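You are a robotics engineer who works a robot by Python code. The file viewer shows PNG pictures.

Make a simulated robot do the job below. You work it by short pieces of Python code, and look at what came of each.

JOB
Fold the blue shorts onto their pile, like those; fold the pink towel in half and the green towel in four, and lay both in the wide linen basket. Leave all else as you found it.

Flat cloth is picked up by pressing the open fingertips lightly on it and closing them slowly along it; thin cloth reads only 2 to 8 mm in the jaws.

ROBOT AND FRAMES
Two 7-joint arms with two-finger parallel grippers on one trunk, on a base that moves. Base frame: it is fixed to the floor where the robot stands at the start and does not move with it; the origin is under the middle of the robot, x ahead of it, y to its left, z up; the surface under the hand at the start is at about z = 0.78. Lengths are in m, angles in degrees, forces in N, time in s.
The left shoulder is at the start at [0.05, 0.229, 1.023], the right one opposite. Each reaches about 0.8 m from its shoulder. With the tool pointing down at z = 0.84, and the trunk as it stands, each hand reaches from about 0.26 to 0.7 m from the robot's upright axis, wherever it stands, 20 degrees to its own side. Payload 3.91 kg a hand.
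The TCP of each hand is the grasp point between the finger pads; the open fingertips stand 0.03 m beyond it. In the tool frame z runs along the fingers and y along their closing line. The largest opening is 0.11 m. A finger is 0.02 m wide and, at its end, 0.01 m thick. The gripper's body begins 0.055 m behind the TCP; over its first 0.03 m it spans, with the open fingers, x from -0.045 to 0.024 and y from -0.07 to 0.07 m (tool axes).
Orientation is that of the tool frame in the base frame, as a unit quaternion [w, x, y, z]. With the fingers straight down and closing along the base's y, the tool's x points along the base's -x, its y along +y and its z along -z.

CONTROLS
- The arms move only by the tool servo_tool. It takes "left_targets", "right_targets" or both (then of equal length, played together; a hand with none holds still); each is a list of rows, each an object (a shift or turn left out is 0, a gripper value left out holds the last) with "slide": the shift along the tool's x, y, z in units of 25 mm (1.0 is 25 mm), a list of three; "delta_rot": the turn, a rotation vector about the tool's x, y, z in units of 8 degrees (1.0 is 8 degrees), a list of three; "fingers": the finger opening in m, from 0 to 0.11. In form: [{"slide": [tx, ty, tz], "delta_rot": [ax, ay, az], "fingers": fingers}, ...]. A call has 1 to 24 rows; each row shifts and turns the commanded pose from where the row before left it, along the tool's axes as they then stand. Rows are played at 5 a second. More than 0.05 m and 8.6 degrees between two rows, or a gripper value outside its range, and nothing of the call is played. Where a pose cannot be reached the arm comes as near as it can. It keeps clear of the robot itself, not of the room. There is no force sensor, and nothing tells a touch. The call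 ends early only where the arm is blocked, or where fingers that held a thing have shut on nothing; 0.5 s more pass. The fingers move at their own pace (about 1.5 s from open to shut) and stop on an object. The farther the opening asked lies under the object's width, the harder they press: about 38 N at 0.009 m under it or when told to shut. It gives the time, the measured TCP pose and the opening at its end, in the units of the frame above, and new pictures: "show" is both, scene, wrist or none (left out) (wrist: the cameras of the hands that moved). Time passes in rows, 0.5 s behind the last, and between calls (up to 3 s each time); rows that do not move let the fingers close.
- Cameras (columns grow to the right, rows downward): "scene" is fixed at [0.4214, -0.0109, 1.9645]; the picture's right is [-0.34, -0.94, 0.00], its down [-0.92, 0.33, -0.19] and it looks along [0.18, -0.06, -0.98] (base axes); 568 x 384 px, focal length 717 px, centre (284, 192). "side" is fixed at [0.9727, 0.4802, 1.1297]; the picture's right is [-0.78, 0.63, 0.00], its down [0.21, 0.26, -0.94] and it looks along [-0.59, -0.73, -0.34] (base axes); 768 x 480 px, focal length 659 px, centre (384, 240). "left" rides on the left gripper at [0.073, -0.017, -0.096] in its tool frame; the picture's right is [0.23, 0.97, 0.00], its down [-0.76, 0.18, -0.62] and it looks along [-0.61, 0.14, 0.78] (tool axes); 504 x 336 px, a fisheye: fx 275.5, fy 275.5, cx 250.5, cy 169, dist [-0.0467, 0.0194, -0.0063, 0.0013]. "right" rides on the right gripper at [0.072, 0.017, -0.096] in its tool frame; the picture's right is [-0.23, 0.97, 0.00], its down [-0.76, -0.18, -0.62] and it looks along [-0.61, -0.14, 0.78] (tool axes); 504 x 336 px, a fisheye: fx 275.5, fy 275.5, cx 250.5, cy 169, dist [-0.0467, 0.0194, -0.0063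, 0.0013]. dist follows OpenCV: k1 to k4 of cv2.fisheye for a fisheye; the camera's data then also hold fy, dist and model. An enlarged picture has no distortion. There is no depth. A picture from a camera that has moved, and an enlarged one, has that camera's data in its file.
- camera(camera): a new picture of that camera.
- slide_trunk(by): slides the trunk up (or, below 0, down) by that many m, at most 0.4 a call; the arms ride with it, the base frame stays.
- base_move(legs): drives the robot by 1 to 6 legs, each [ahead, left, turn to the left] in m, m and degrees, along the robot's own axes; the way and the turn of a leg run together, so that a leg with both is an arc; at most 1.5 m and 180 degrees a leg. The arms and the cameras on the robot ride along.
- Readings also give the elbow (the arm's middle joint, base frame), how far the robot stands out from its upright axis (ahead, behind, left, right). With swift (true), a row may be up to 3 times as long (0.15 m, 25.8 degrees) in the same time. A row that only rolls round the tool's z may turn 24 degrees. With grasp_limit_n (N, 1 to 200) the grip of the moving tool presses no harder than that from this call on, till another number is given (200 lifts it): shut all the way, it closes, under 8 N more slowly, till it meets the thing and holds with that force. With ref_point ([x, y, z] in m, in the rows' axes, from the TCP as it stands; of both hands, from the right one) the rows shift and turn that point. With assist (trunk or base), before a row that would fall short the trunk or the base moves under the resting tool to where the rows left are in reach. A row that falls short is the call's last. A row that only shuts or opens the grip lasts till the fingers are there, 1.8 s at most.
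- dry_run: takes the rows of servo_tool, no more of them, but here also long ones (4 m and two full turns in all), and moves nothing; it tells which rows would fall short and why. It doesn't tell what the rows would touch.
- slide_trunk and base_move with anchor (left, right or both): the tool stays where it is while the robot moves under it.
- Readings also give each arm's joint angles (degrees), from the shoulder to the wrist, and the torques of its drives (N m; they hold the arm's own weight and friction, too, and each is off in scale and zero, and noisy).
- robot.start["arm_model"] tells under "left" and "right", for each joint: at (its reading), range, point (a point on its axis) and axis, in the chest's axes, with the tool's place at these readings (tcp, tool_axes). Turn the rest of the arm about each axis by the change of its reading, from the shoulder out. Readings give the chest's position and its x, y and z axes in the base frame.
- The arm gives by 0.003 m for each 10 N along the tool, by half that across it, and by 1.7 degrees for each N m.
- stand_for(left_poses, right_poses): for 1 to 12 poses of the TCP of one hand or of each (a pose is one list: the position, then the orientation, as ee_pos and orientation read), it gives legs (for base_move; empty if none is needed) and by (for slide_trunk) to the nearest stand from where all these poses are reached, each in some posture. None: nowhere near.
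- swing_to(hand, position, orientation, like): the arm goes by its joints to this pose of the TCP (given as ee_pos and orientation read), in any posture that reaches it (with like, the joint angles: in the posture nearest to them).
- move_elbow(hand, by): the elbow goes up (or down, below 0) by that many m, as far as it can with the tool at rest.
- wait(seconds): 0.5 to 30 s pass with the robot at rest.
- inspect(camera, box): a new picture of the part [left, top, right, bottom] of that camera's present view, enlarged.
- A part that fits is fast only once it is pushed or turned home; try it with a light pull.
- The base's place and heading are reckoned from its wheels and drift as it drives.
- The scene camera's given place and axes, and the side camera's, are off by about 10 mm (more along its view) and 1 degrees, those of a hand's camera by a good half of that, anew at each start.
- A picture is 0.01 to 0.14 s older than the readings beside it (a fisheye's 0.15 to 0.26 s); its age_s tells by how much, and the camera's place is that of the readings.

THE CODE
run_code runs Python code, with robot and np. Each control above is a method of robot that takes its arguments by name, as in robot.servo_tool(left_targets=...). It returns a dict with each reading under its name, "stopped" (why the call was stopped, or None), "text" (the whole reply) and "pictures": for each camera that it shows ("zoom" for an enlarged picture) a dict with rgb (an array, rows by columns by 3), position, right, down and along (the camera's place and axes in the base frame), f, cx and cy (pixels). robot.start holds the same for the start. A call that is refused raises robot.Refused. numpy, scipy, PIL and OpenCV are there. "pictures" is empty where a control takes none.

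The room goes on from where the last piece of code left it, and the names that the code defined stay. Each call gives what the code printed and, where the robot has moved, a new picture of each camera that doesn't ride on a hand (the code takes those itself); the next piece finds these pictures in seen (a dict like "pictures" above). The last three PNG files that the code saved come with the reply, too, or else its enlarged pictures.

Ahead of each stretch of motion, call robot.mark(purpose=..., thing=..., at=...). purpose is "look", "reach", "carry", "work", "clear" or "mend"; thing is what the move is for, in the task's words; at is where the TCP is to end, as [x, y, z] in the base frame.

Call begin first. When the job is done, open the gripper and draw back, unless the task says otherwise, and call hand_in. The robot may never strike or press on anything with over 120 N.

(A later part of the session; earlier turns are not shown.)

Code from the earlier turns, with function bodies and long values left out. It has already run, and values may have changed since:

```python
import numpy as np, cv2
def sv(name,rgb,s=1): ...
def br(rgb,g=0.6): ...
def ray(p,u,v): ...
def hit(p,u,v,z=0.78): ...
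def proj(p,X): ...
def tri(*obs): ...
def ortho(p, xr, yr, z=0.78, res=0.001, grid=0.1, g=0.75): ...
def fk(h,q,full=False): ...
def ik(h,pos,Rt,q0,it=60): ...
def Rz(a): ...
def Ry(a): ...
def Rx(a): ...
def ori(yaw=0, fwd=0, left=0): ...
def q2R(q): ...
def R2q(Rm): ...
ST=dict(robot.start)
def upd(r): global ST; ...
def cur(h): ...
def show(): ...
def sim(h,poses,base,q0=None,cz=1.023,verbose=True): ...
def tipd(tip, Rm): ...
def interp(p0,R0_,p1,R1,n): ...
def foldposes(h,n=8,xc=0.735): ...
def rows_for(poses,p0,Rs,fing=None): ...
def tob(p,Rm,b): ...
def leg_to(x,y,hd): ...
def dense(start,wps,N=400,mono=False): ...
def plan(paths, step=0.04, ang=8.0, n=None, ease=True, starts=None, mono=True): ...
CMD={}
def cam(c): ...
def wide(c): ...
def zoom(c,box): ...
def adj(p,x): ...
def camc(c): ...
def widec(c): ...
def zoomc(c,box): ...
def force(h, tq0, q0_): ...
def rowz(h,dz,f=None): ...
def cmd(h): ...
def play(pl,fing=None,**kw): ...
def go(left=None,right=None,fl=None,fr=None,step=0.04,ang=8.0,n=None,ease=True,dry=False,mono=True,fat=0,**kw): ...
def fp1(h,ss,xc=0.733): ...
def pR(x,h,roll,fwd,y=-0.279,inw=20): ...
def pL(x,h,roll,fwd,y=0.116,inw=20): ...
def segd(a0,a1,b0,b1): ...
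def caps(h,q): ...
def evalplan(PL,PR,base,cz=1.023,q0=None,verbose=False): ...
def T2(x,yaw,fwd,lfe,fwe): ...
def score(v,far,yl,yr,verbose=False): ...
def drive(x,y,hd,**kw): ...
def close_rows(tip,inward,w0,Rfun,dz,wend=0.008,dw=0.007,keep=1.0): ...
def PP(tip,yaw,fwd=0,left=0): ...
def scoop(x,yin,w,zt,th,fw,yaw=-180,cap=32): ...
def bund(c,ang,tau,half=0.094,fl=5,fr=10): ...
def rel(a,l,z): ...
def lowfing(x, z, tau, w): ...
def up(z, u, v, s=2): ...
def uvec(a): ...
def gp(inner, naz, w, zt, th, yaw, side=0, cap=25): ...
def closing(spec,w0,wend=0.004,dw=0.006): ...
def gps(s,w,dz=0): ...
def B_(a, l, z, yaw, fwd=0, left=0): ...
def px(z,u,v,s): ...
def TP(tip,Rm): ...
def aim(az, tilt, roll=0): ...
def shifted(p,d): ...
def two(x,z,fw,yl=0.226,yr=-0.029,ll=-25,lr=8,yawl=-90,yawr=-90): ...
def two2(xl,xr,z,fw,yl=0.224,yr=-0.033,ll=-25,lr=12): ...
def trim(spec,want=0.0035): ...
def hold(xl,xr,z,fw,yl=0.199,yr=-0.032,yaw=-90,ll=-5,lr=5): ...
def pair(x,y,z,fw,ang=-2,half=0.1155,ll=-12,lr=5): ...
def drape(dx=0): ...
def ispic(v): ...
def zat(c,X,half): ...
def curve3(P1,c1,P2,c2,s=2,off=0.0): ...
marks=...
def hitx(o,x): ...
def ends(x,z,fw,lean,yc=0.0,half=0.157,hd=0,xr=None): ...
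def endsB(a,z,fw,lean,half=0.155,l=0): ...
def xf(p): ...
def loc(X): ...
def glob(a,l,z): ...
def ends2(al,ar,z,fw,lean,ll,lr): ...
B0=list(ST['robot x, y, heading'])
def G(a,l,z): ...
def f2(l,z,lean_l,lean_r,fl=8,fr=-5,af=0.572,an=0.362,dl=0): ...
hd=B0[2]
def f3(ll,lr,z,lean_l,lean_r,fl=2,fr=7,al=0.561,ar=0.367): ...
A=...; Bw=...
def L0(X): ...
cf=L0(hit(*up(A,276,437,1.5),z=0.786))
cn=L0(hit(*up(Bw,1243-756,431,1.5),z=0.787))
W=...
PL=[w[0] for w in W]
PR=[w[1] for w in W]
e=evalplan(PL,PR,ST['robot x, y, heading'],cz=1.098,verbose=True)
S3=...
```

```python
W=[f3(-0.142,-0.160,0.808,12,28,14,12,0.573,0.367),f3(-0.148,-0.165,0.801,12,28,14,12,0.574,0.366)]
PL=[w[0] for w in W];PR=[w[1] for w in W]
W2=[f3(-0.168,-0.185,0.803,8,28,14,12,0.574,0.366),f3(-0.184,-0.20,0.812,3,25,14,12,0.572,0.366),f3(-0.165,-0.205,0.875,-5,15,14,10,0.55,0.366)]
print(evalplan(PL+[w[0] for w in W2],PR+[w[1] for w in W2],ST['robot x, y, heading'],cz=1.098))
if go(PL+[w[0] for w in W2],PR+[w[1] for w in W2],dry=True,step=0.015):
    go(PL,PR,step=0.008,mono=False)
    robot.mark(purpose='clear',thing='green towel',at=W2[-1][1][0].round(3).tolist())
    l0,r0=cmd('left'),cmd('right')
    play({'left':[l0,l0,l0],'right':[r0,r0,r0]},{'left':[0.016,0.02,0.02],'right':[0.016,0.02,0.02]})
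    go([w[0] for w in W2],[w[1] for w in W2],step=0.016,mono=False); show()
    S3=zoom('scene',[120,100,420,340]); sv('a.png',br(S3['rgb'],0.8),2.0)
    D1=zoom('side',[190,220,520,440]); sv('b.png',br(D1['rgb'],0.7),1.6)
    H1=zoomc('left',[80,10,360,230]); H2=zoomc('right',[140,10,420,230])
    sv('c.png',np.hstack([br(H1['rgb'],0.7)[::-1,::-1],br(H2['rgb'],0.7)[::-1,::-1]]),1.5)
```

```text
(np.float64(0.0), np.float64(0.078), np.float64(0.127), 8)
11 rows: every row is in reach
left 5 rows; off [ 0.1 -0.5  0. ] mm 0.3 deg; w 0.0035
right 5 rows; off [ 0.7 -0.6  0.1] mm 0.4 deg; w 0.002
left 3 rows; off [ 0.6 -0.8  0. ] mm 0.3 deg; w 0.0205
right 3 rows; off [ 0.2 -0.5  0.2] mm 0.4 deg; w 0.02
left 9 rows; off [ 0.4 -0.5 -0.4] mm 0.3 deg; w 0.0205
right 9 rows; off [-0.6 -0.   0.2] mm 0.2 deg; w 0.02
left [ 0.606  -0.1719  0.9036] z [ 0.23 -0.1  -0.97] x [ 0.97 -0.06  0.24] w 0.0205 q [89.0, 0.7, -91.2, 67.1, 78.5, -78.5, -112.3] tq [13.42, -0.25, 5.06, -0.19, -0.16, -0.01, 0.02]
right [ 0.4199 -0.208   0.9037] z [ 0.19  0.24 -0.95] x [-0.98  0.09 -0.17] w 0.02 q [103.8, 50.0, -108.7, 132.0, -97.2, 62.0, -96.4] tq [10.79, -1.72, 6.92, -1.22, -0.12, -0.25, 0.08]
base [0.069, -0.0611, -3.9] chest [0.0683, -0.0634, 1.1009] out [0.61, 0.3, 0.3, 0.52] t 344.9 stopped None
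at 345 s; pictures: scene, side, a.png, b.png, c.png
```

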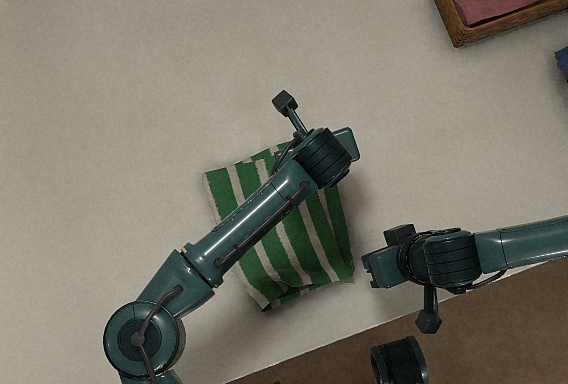

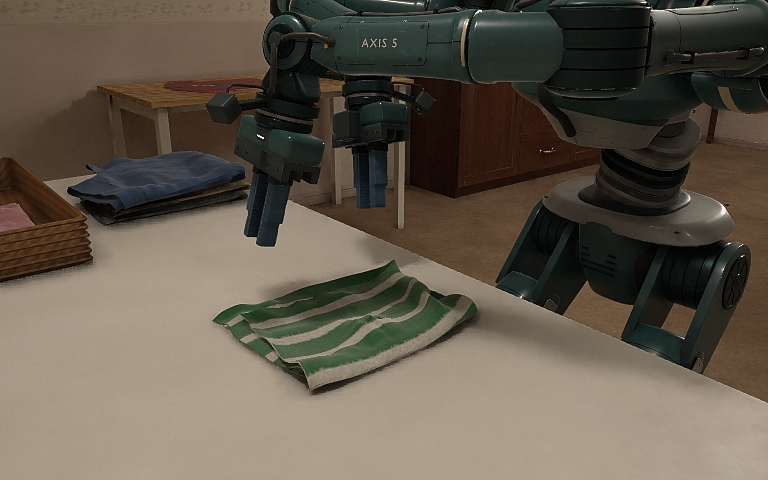

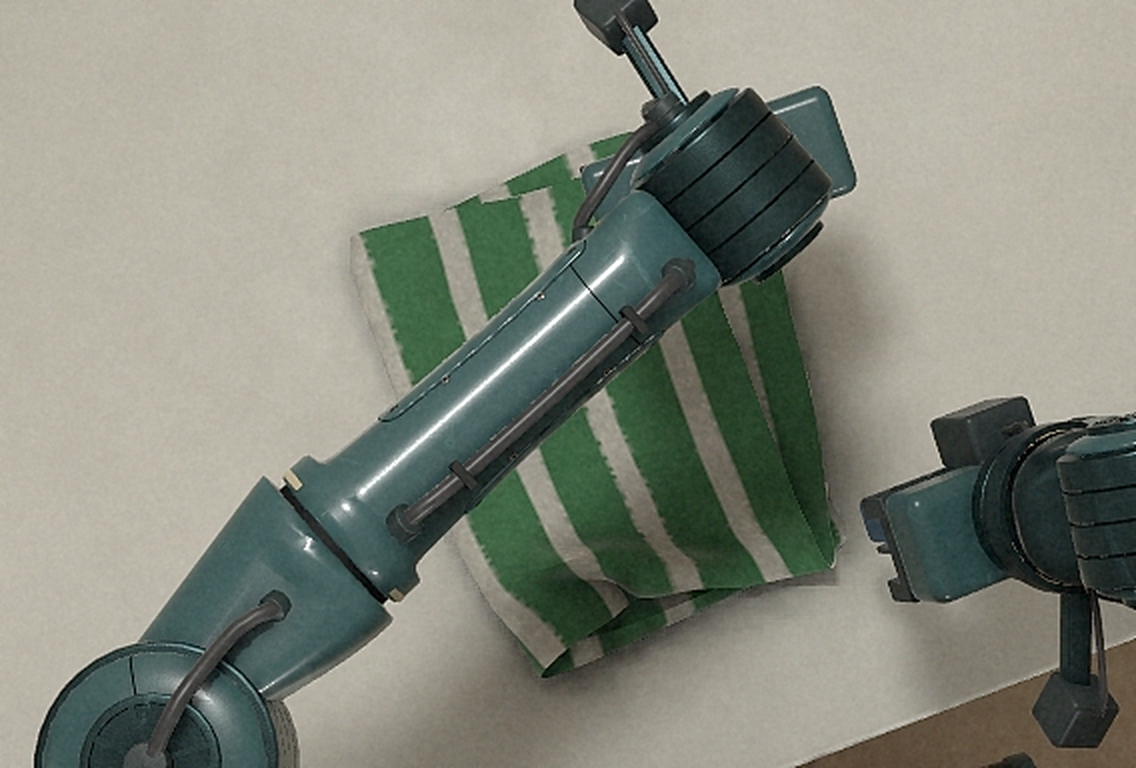

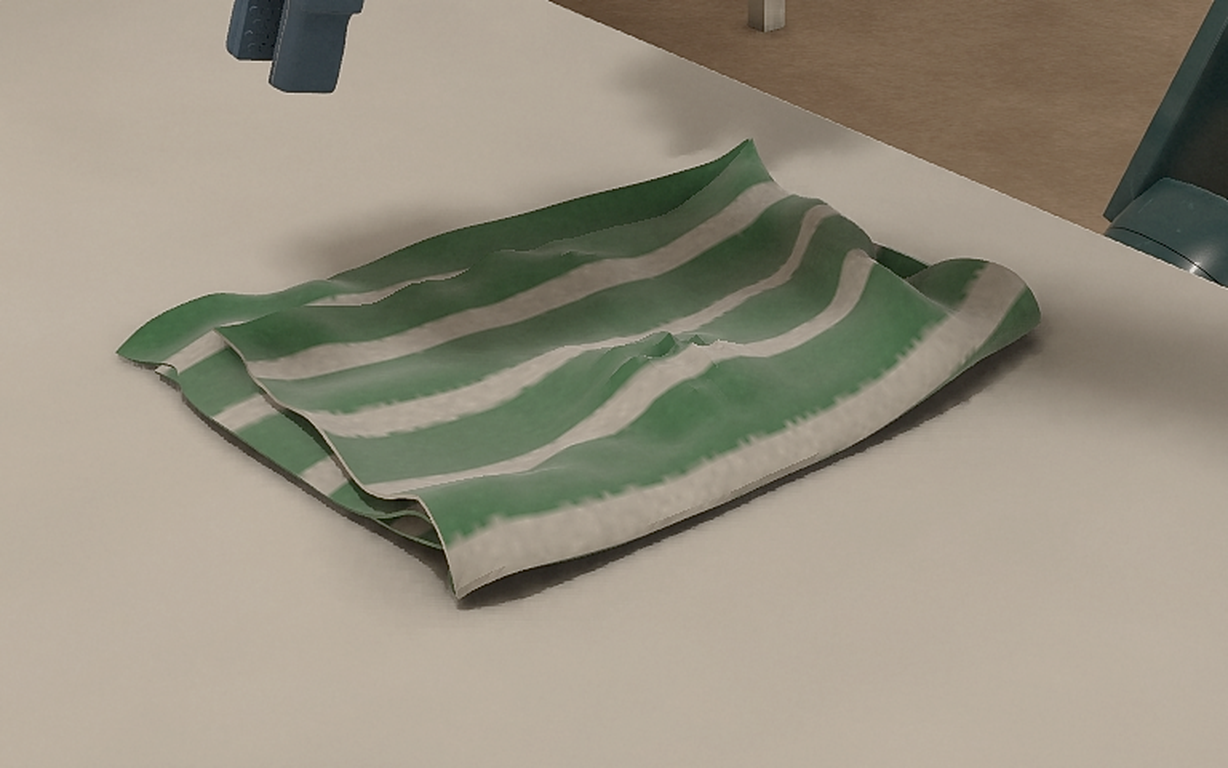

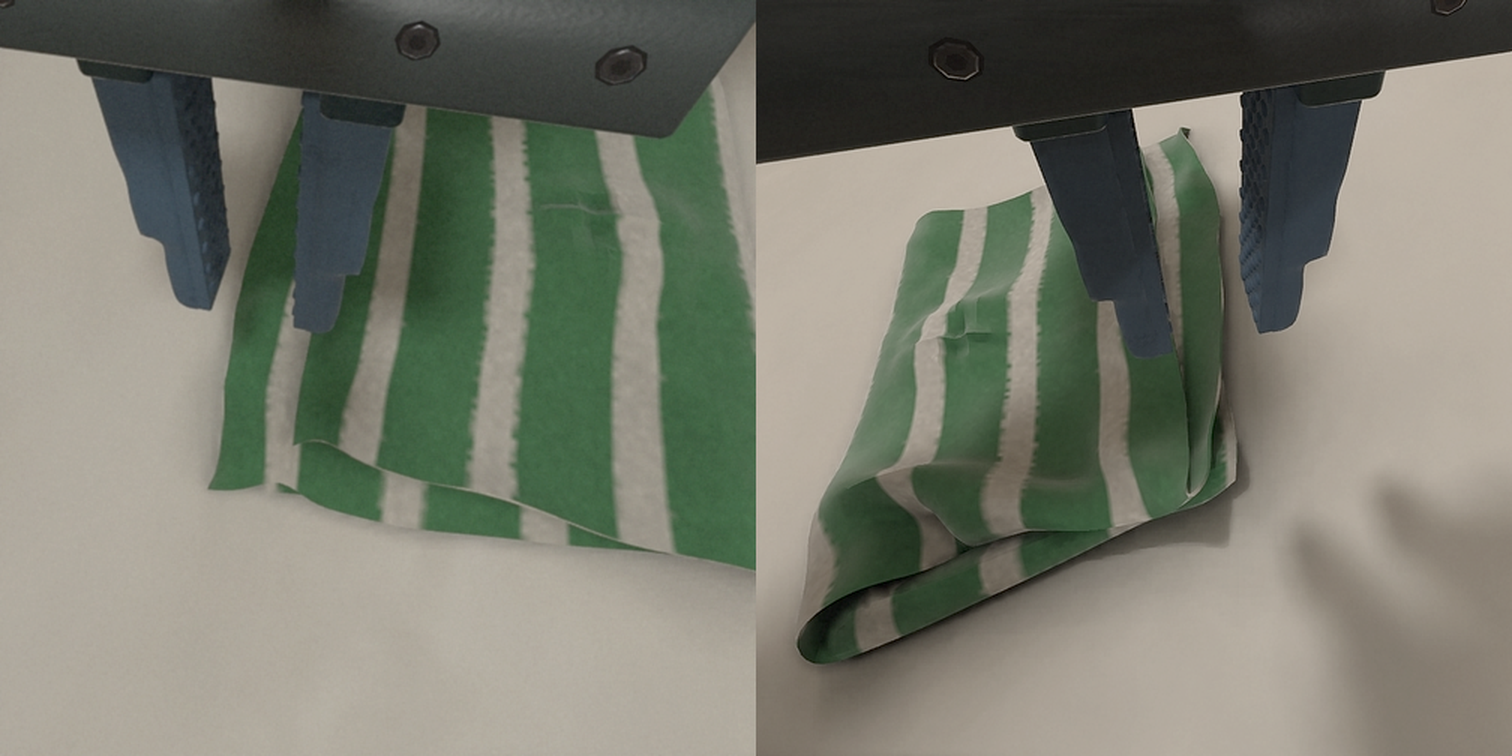

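```python
sd=xf(D1)
print('A1 inner',L0(tri(up(H1,208,489,1.5),px(sd,116,352,1.6))[0]),tri(up(H1,208,489,1.5),px(sd,116,352,1.6))[1],L0(hit(*up(H1,208,489,1.5),z=0.785)))
print('A2 outer',L0(tri(up(H1,293,444,1.5),px(sd,216,329,1.6))[0]),L0(hit(*up(H1,293,444,1.5),z=0.80)))
print('stripe tab',L0(hit(*up(H1,266,487,1.5),z=0.784)))
print('near right top',L0(tri(up(H2,1190-756,497,1.5),px(sd,751,139,1.6))[0]),'near right bottom',L0(hit(*up(H2,1236-756,481,1.5),z=0.79)))
for nm,uv in[('fold far',(350,240)),('near-left',(543,678)),('near right top',(835,565)),('right edge',(800,350))]: print(nm,L0(hit(*px(xf(S3),*uv,2.0),z=0.79)))
E5=zat('left',G(0.59,-0.16,0.79),35); D2=zoom('side',[200,290,290,360])
sv('a.png',br(E5['rgb'],0.65)[::-1,::-1],2); sv('b.png',br(D2['rgb'],0.65),1.5)
E6=zat('right',G(0.365,-0.09,0.795),75); sv('c.png',br(E6['rgb'],0.65)[::-1,::-1],2)
```

```text
A1 inner [ 0.5978 -0.182   0.8004] [0.0055 0.0055] [ 0.6033 -0.1885  0.785 ]
A2 outer [ 0.5773 -0.154   0.8117] [ 0.5821 -0.158   0.8   ]
stripe tab [ 0.598 -0.167  0.784]
near right top [ 0.3449 -0.171   0.8142] near right bottom [ 0.3622 -0.1864  0.79  ]
fold far [0.5994 0.0063 0.79  ]
near-left [ 0.3512 -0.0102  0.79  ]
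near right top [ 0.3523 -0.1693  0.79  ]
right edge [ 0.4621 -0.1932  0.79  ]
at 345 s; pictures: a.png, b.png, c.png
```

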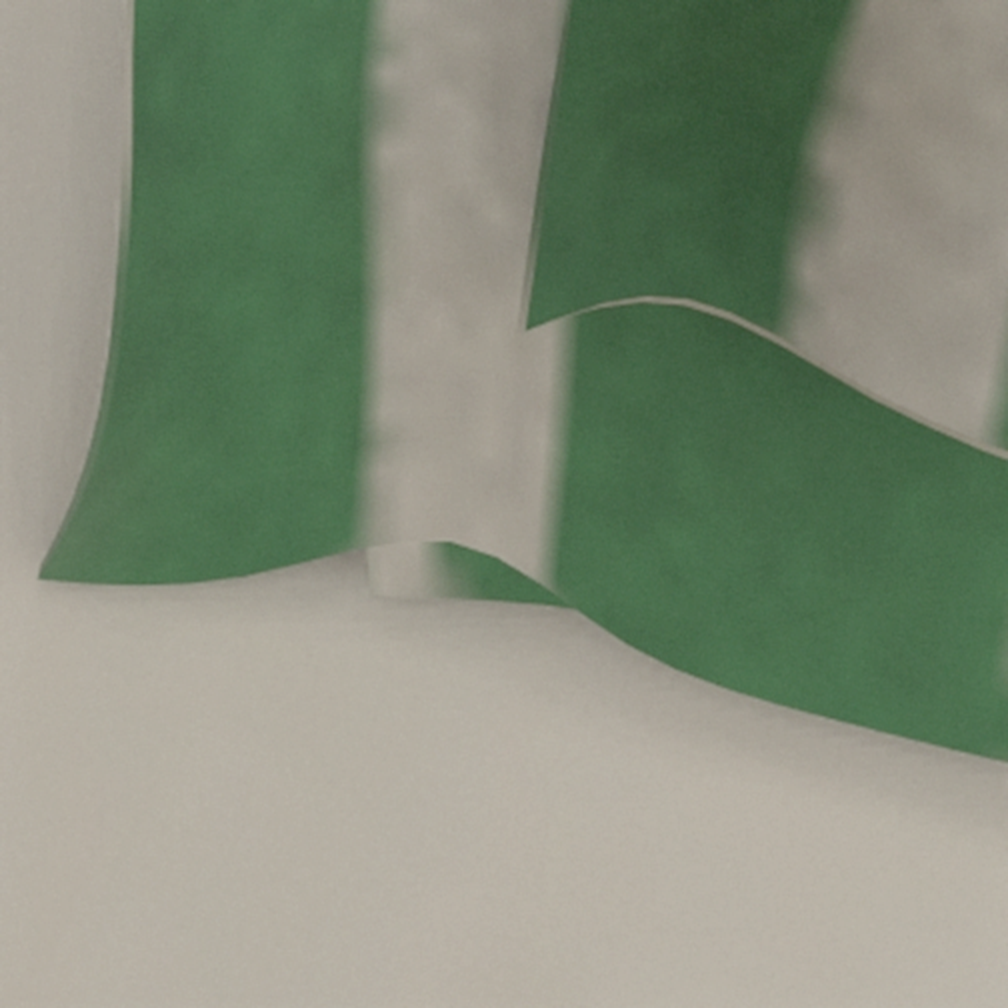

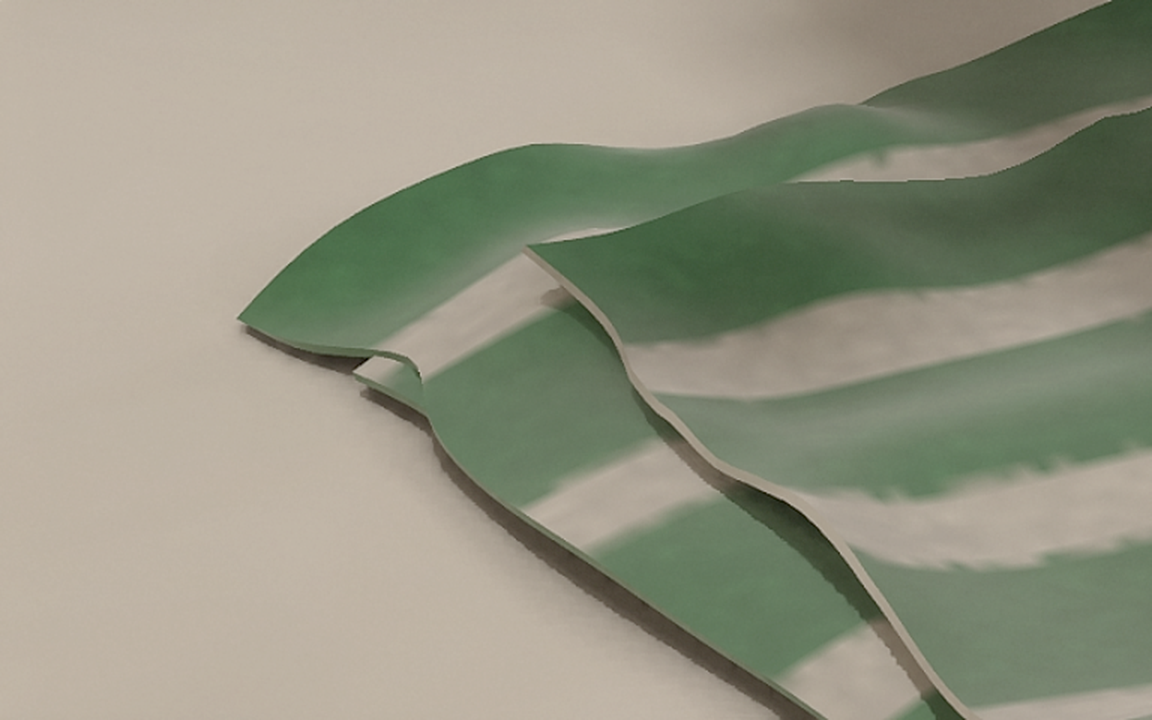

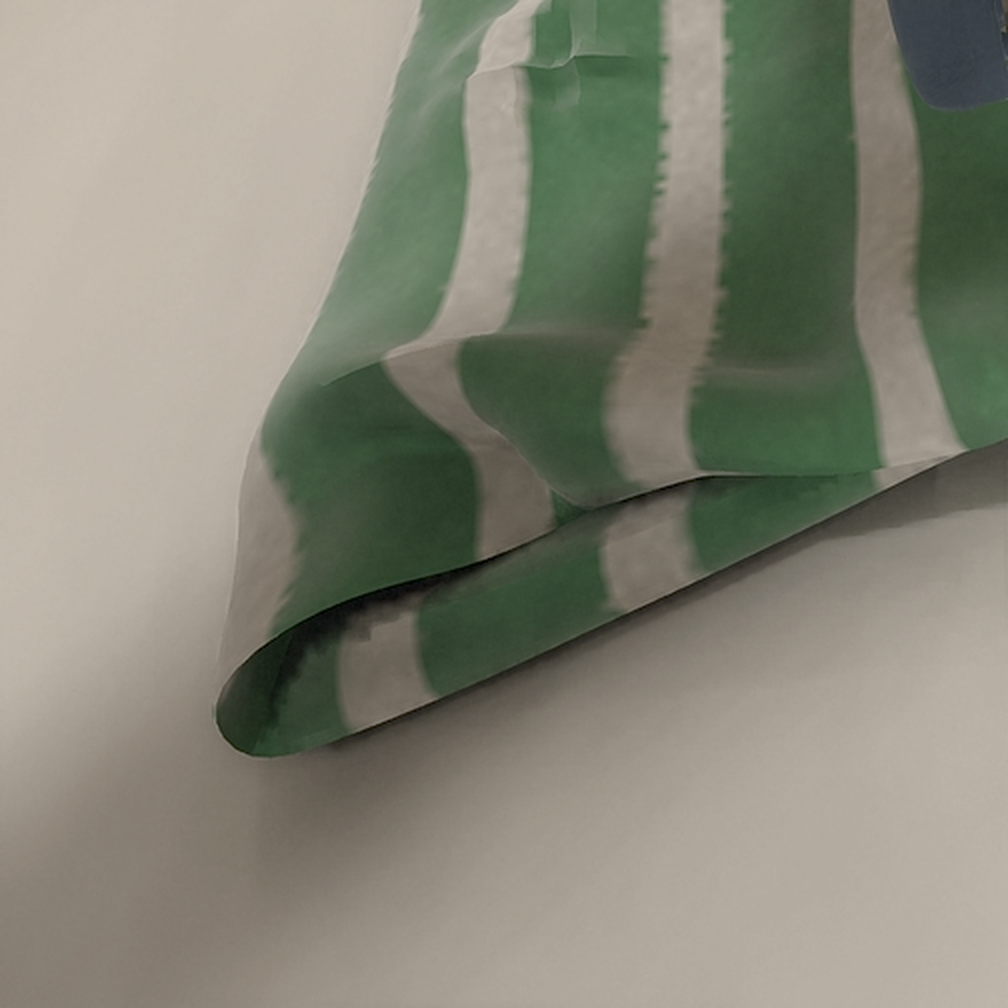

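```python
SP={'left':dict(inner=G(0.388,-0.028,0)[:2],naz=180+hd,zt=0.777,th=0.005,yaw=-90+hd,side=-12,cap=14),'right':dict(inner=G(0.388,-0.154,0)[:2],naz=180+hd,zt=0.781,th=0.005,yaw=-90+hd,side=12,cap=14)}
Lw=[TP(G(0.47,-0.06,0.885),Rz(hd)@ori(-135,8,-10)),gps(SP['left'],0.05,0.06)]
Rw=[TP(G(0.364,-0.19,0.875),Rz(hd)@ori(-45,6,14)),gps(SP['right'],0.05,0.06)]
pl=plan({'left':Lw,'right':Rw},starts={h:cmd(h) for h in('left','right')},mono=False)
bb=ST['robot x, y, heading']
print(evalplan(pl['left'],pl['right'],bb,cz=1.10))
print(evalplan([gps(SP['left'],0.05),gps(SP['left'],0.006)],[gps(SP['right'],0.05),gps(SP['right'],0.006)],bb,cz=1.10,verbose=True))
print(gps(SP['left'],0.05)[1][:,2],gps(SP['right'],0.05)[1][:,2])
go(Lw+[gps(SP['left'],0.05)],Rw+[gps(SP['right'],0.05)],dry=True)
```

```text
(np.float64(0.0), np.float64(0.025), np.float64(0.133), 12)
left [ 0.434 -0.018  0.811] [ 70.  38. -90. 121.  67. -75.  -7.] 0.0 0.0
right [ 0.424 -0.156  0.815] [  82.   37. -102.  122. -109.   67.   -3.] 0.0 0.0
left [ 0.452 -0.019  0.81 ] [ 70.  38. -91. 123.  56. -74.  -5.] 0.0 0.0
right [ 0.442 -0.157  0.814] [  80.   38. -102.  123. -121.   68.    1.] 0.0 0.0
(np.float64(0.0), np.float64(0.025), np.float64(0.15), 21)
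[ 0.06997194 -0.2137598  -0.97437707] [ 0.10114985  0.20089309 -0.97437707]
15 rows: every row is in reach
at 345 s; pictures: scene, side
```

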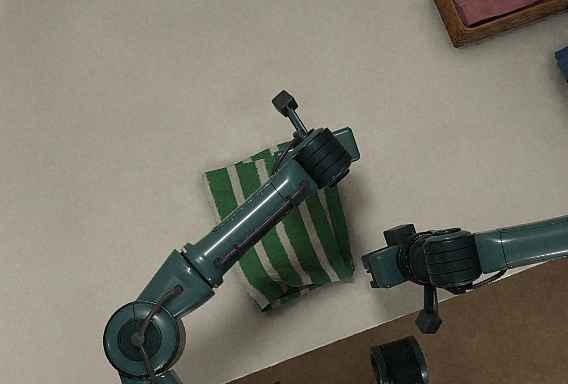

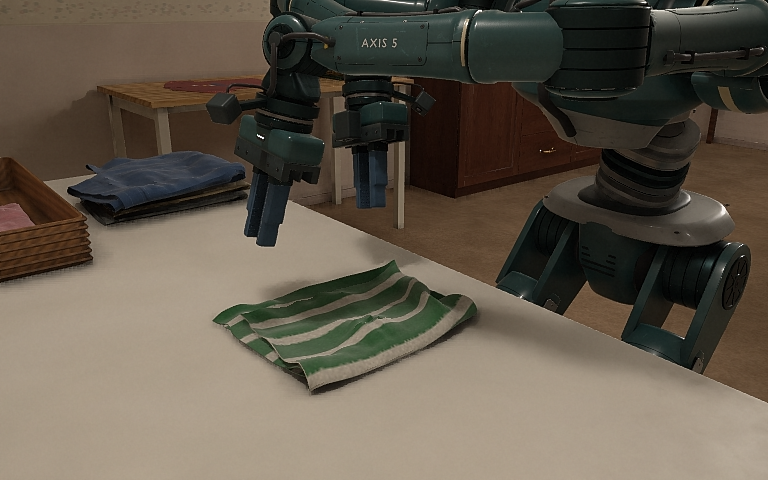

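```python
SP['left']['side']=-15; SP['right']['side']=15
Lw=[TP(G(0.47,-0.05,0.885),Rz(hd)@ori(-135,8,-13)),gps(SP['left'],0.05,0.055)]
Rw=[TP(G(0.364,-0.195,0.872),Rz(hd)@ori(-45,6,16)),gps(SP['right'],0.05,0.055)]
pl=plan({'left':Lw,'right':Rw},starts={h:cmd(h) for h in('left','right')},mono=False); print(evalplan(pl['left'],pl['right'],bb,cz=1.10))
robot.mark(purpose='reach',thing='green towel',at=G(0.365,-0.09,0.81).round(3).tolist())
go(Lw,Rw,fl=0.05,fr=0.05,mono=False); show()
H1=zoomc('left',[130,20,390,240]); H2=zoomc('right',[110,20,370,240])
sv('a.png',marks(H1,[G(a,l,0.785) for a in(0.338,0.388) for l in(-0.018,-0.038)])); sv('b.png',marks(H2,[G(a,l,0.785) for a in(0.338,0.388) for l in(-0.144,-0.164)]))
S3=zoom('scene',[150,110,450,384]); sv('c.png',br(S3['rgb'],0.8),2.0)
```

```text
(np.float64(0.0), np.float64(0.04), np.float64(0.134), 12)
left 14 rows; off [ 0.6 -0.8 -0.7] mm 0.2 deg; w 0.0505
right 14 rows; off [-0.  -1.1 -0.2] mm 0.3 deg; w 0.05
left [ 0.4352 -0.0168  0.8656] z [ 0.06 -0.26 -0.96] x [ 0.09  0.96 -0.26] w 0.0505 q [77.1, 40.9, -86.9, 124.3, 76.0, -75.6, -7.5] tq [9.83, -0.09, 4.93, 0.59, 0.0, 0.19, 0.04]
right [ 0.424  -0.1582  0.8701] z [ 0.11  0.25 -0.96] x [0.05 0.96 0.26] w 0.05 q [97.4, 38.5, -108.0, 124.8, -97.4, 60.3, -3.2] tq [12.05, -0.93, 7.2, -0.29, -0.08, -0.26, 0.11]
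base [0.069, -0.0611, -3.9] chest [0.0682, -0.0635, 1.1011] out [0.41, 0.3, 0.47, 0.47] t 348.2 stopped None
at 348 s; pictures: scene, side, a.png, b.png, c.png
```

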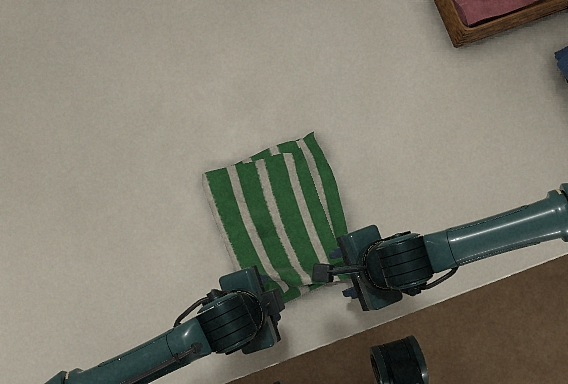

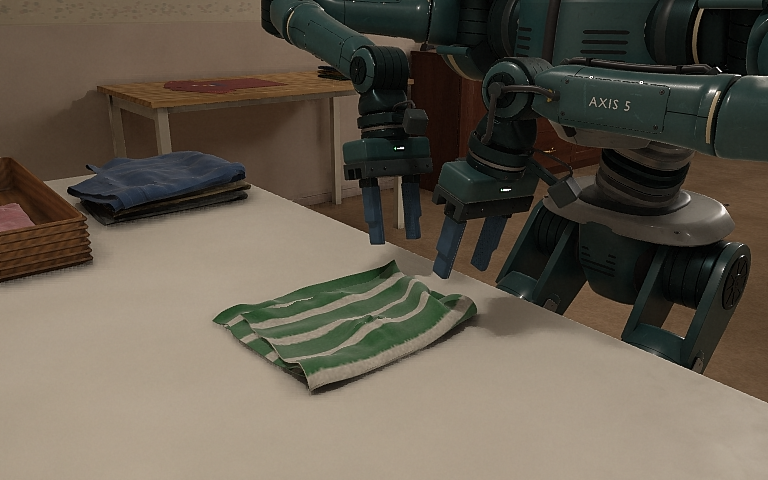

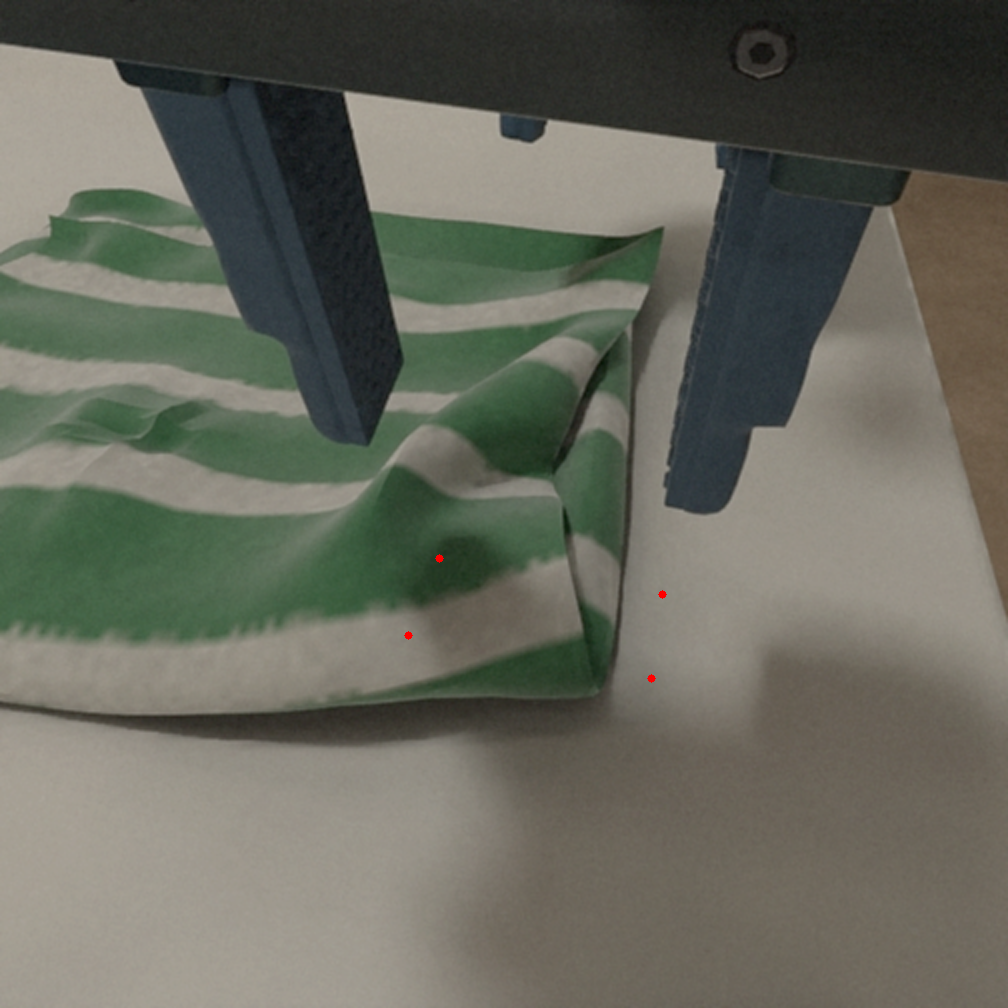

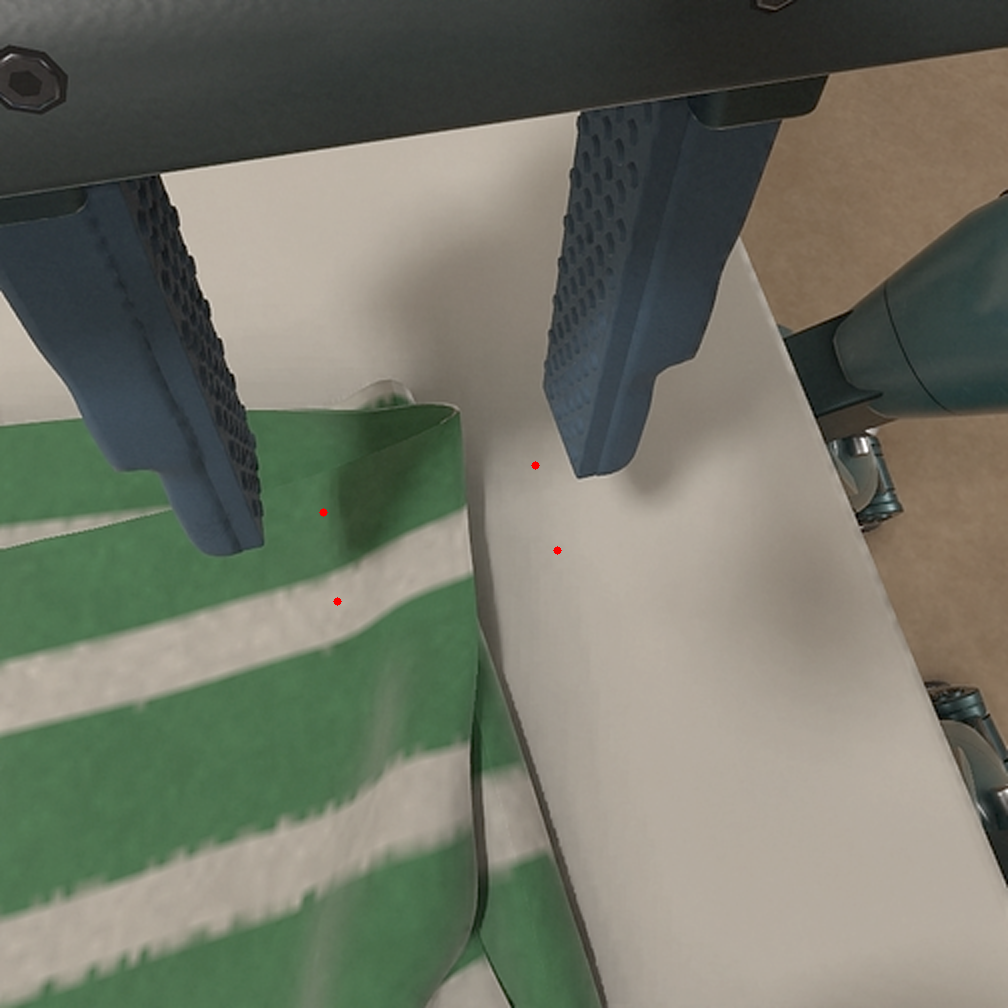

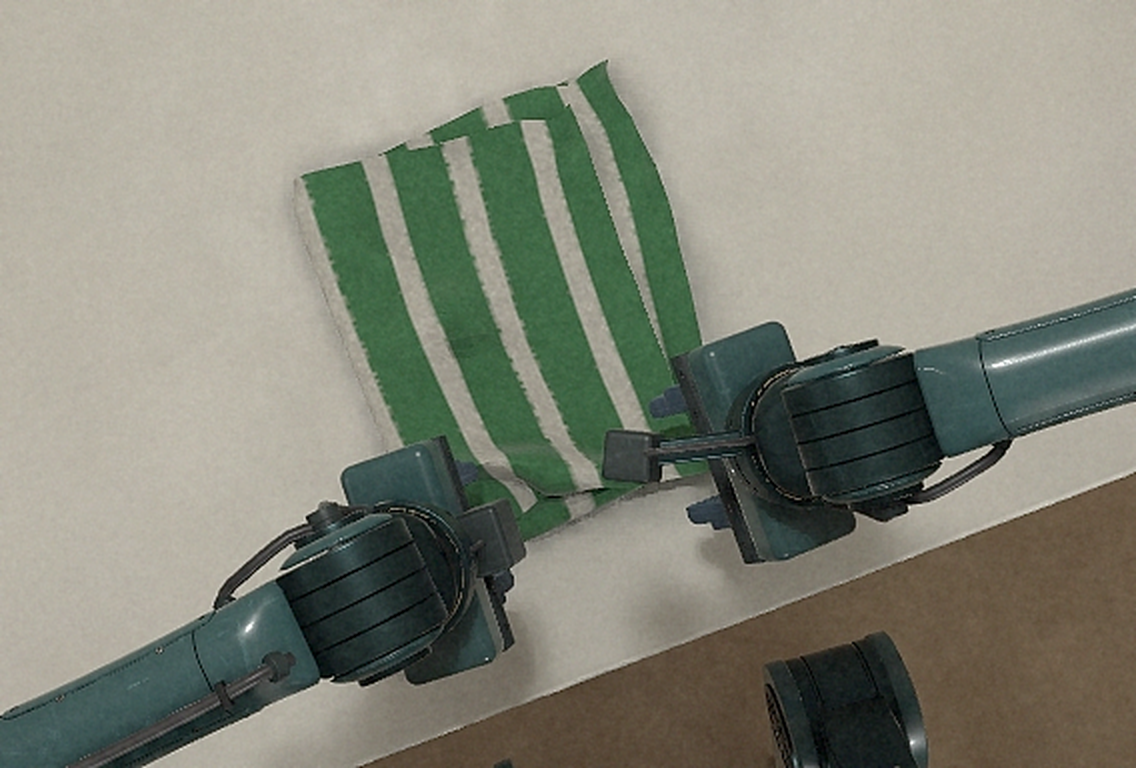

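```python
SP['left']['inner']=G(0.386,-0.033,0)[:2]; SP['right']['inner']=G(0.391,-0.153,0)[:2]
SP['left']['zt']=0.776; SP['right']['zt']=0.780
go([gps(SP['left'],0.049,0.025),gps(SP['left'],0.049)],[gps(SP['right'],0.047,0.025),gps(SP['right'],0.047)],step=0.014,fl=0.049,fr=0.047)
H1=zoomc('left',[150,40,370,220]); H2=zoomc('right',[130,40,350,220])
sv('a.png',np.hstack([br(H1['rgb'],0.65)[::-1,::-1],br(H2['rgb'],0.65)[::-1,::-1]]),1.5); show()
D1=zoom('side',[190,220,520,440]); sv('b.png',br(D1['rgb'],0.7),1.6)
```

```text
left 6 rows; off [ 0.9 -1.1  2.6] mm 0.2 deg; w 0.0503
right 6 rows; off [ 0.2 -0.5  1.8] mm 0.2 deg; w 0.047
left [ 0.4336 -0.022   0.8129] z [ 0.07 -0.26 -0.96] x [ 0.1   0.96 -0.26] w 0.0503 q [72.5, 39.4, -92.1, 121.4, 68.4, -70.5, -7.5] tq [7.69, 0.18, 3.7, 0.88, 0.09, 0.05, 0.03]
right [ 0.4286 -0.157   0.8161] z [ 0.11  0.25 -0.96] x [0.05 0.96 0.26] w 0.047 q [90.7, 36.7, -111.5, 121.1, -105.7, 56.4, -2.3] tq [10.02, -1.19, 5.6, -0.37, -0.11, -0.26, -0.02]
base [0.069, -0.0611, -3.9] chest [0.0676, -0.0638, 1.1] out [0.42, 0.3, 0.47, 0.46] t 349.7 stopped None
at 350 s; pictures: scene, side, a.png, b.png
```

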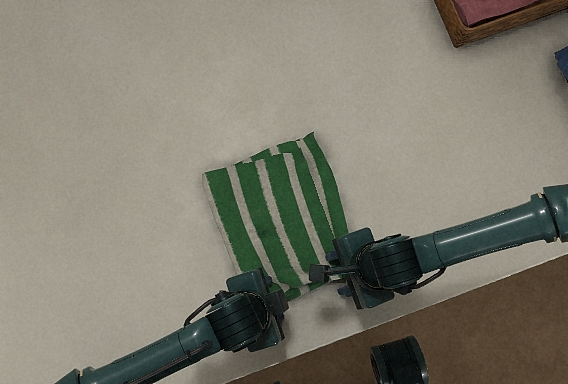

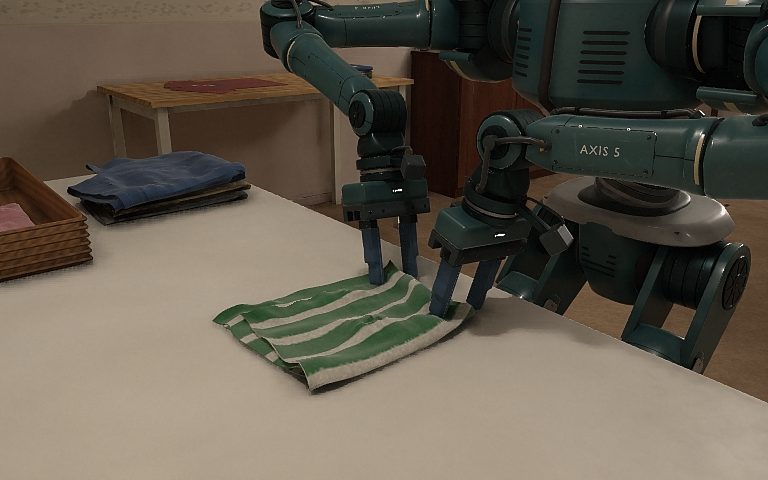

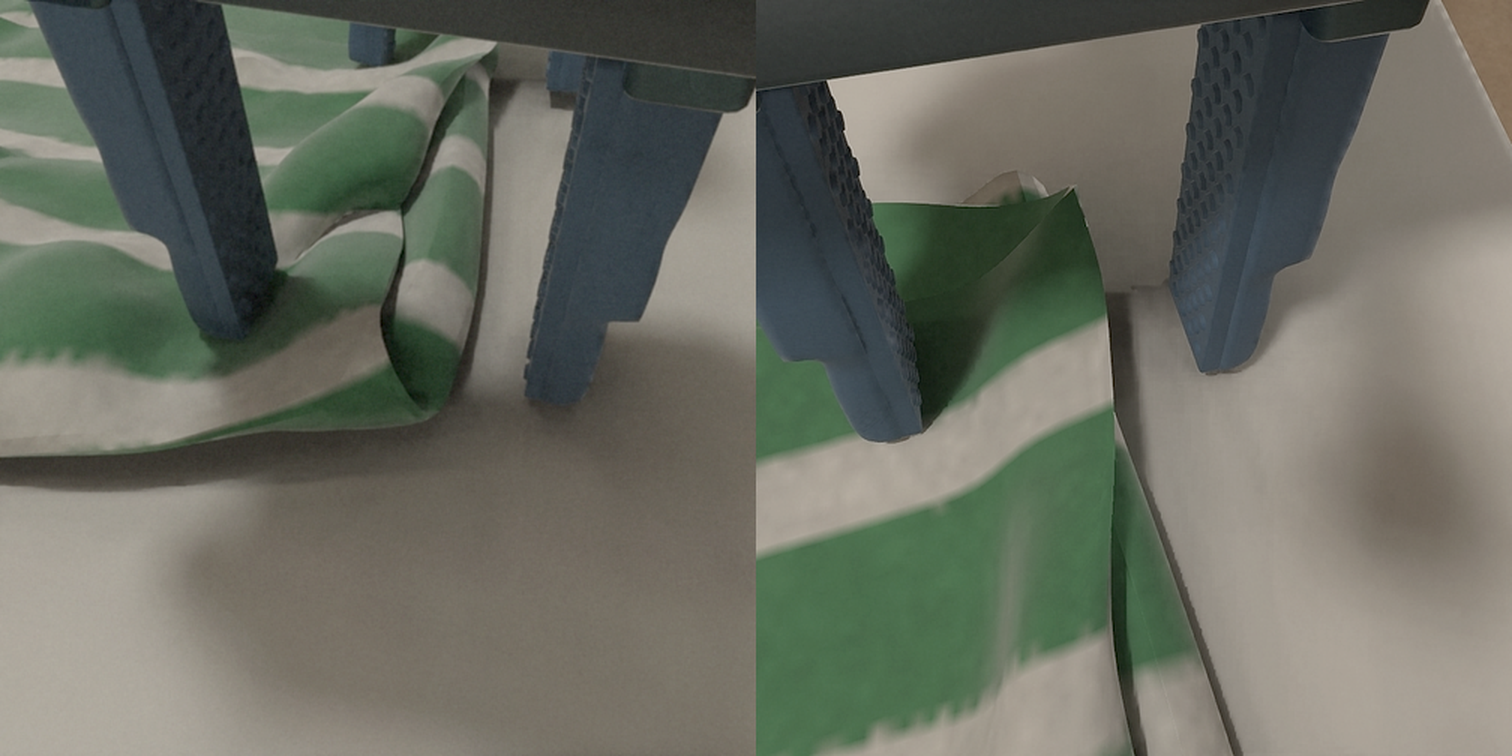

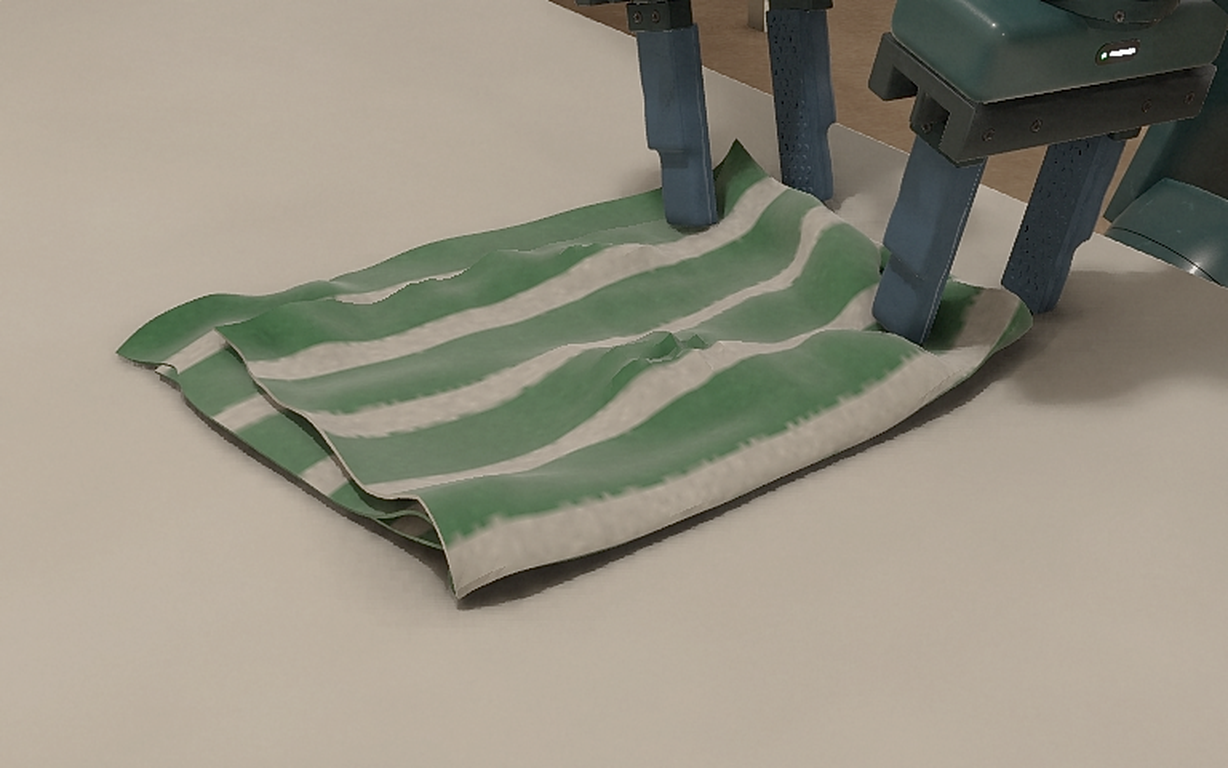

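```python
SP['left']['zt']=0.7755; SP['right']['zt']=0.779
closing(SP,0.048,wend=0.007,dw=0.0055)
H1=zoomc('left',[180,50,340,200]); H2=zoomc('right',[160,50,320,200])
sv('a.png',np.hstack([br(H1['rgb'],0.62)[::-1,::-1],br(H2['rgb'],0.62)[::-1,::-1]]),1.5); show()
D1=zoom('side',[190,220,520,440]); sv('b.png',br(D1['rgb'],0.7),1.6)
```

```text
left 10 rows; off [-0.4 -1.1  3.7] mm 0.4 deg; w 0.007
right 10 rows; off [0.2 0.9 3.9] mm 0.7 deg; w 0.004
left [ 0.4488 -0.0232  0.8124] z [ 0.22 -0.28 -0.93] x [ 0.14  0.96 -0.26] w 0.007 q [71.6, 39.9, -93.3, 123.6, 56.9, -69.0, -4.6] tq [7.31, 1.5, 2.85, 0.01, -0.18, -0.65, 0.09]
right [ 0.4443 -0.1567  0.8161] z [ 0.26  0.25 -0.93] x [0.   0.97 0.25] w 0.004 q [90.6, 36.4, -113.0, 123.1, -119.0, 55.9, 4.3] tq [8.94, -0.44, 2.86, -0.04, 0.35, 0.64, 0.1]
base [0.069, -0.0611, -3.9] chest [0.0671, -0.0636, 1.1004] out [0.42, 0.3, 0.47, 0.46] t 352.0 stopped None
at 352 s; pictures: scene, side, a.png, b.png
```

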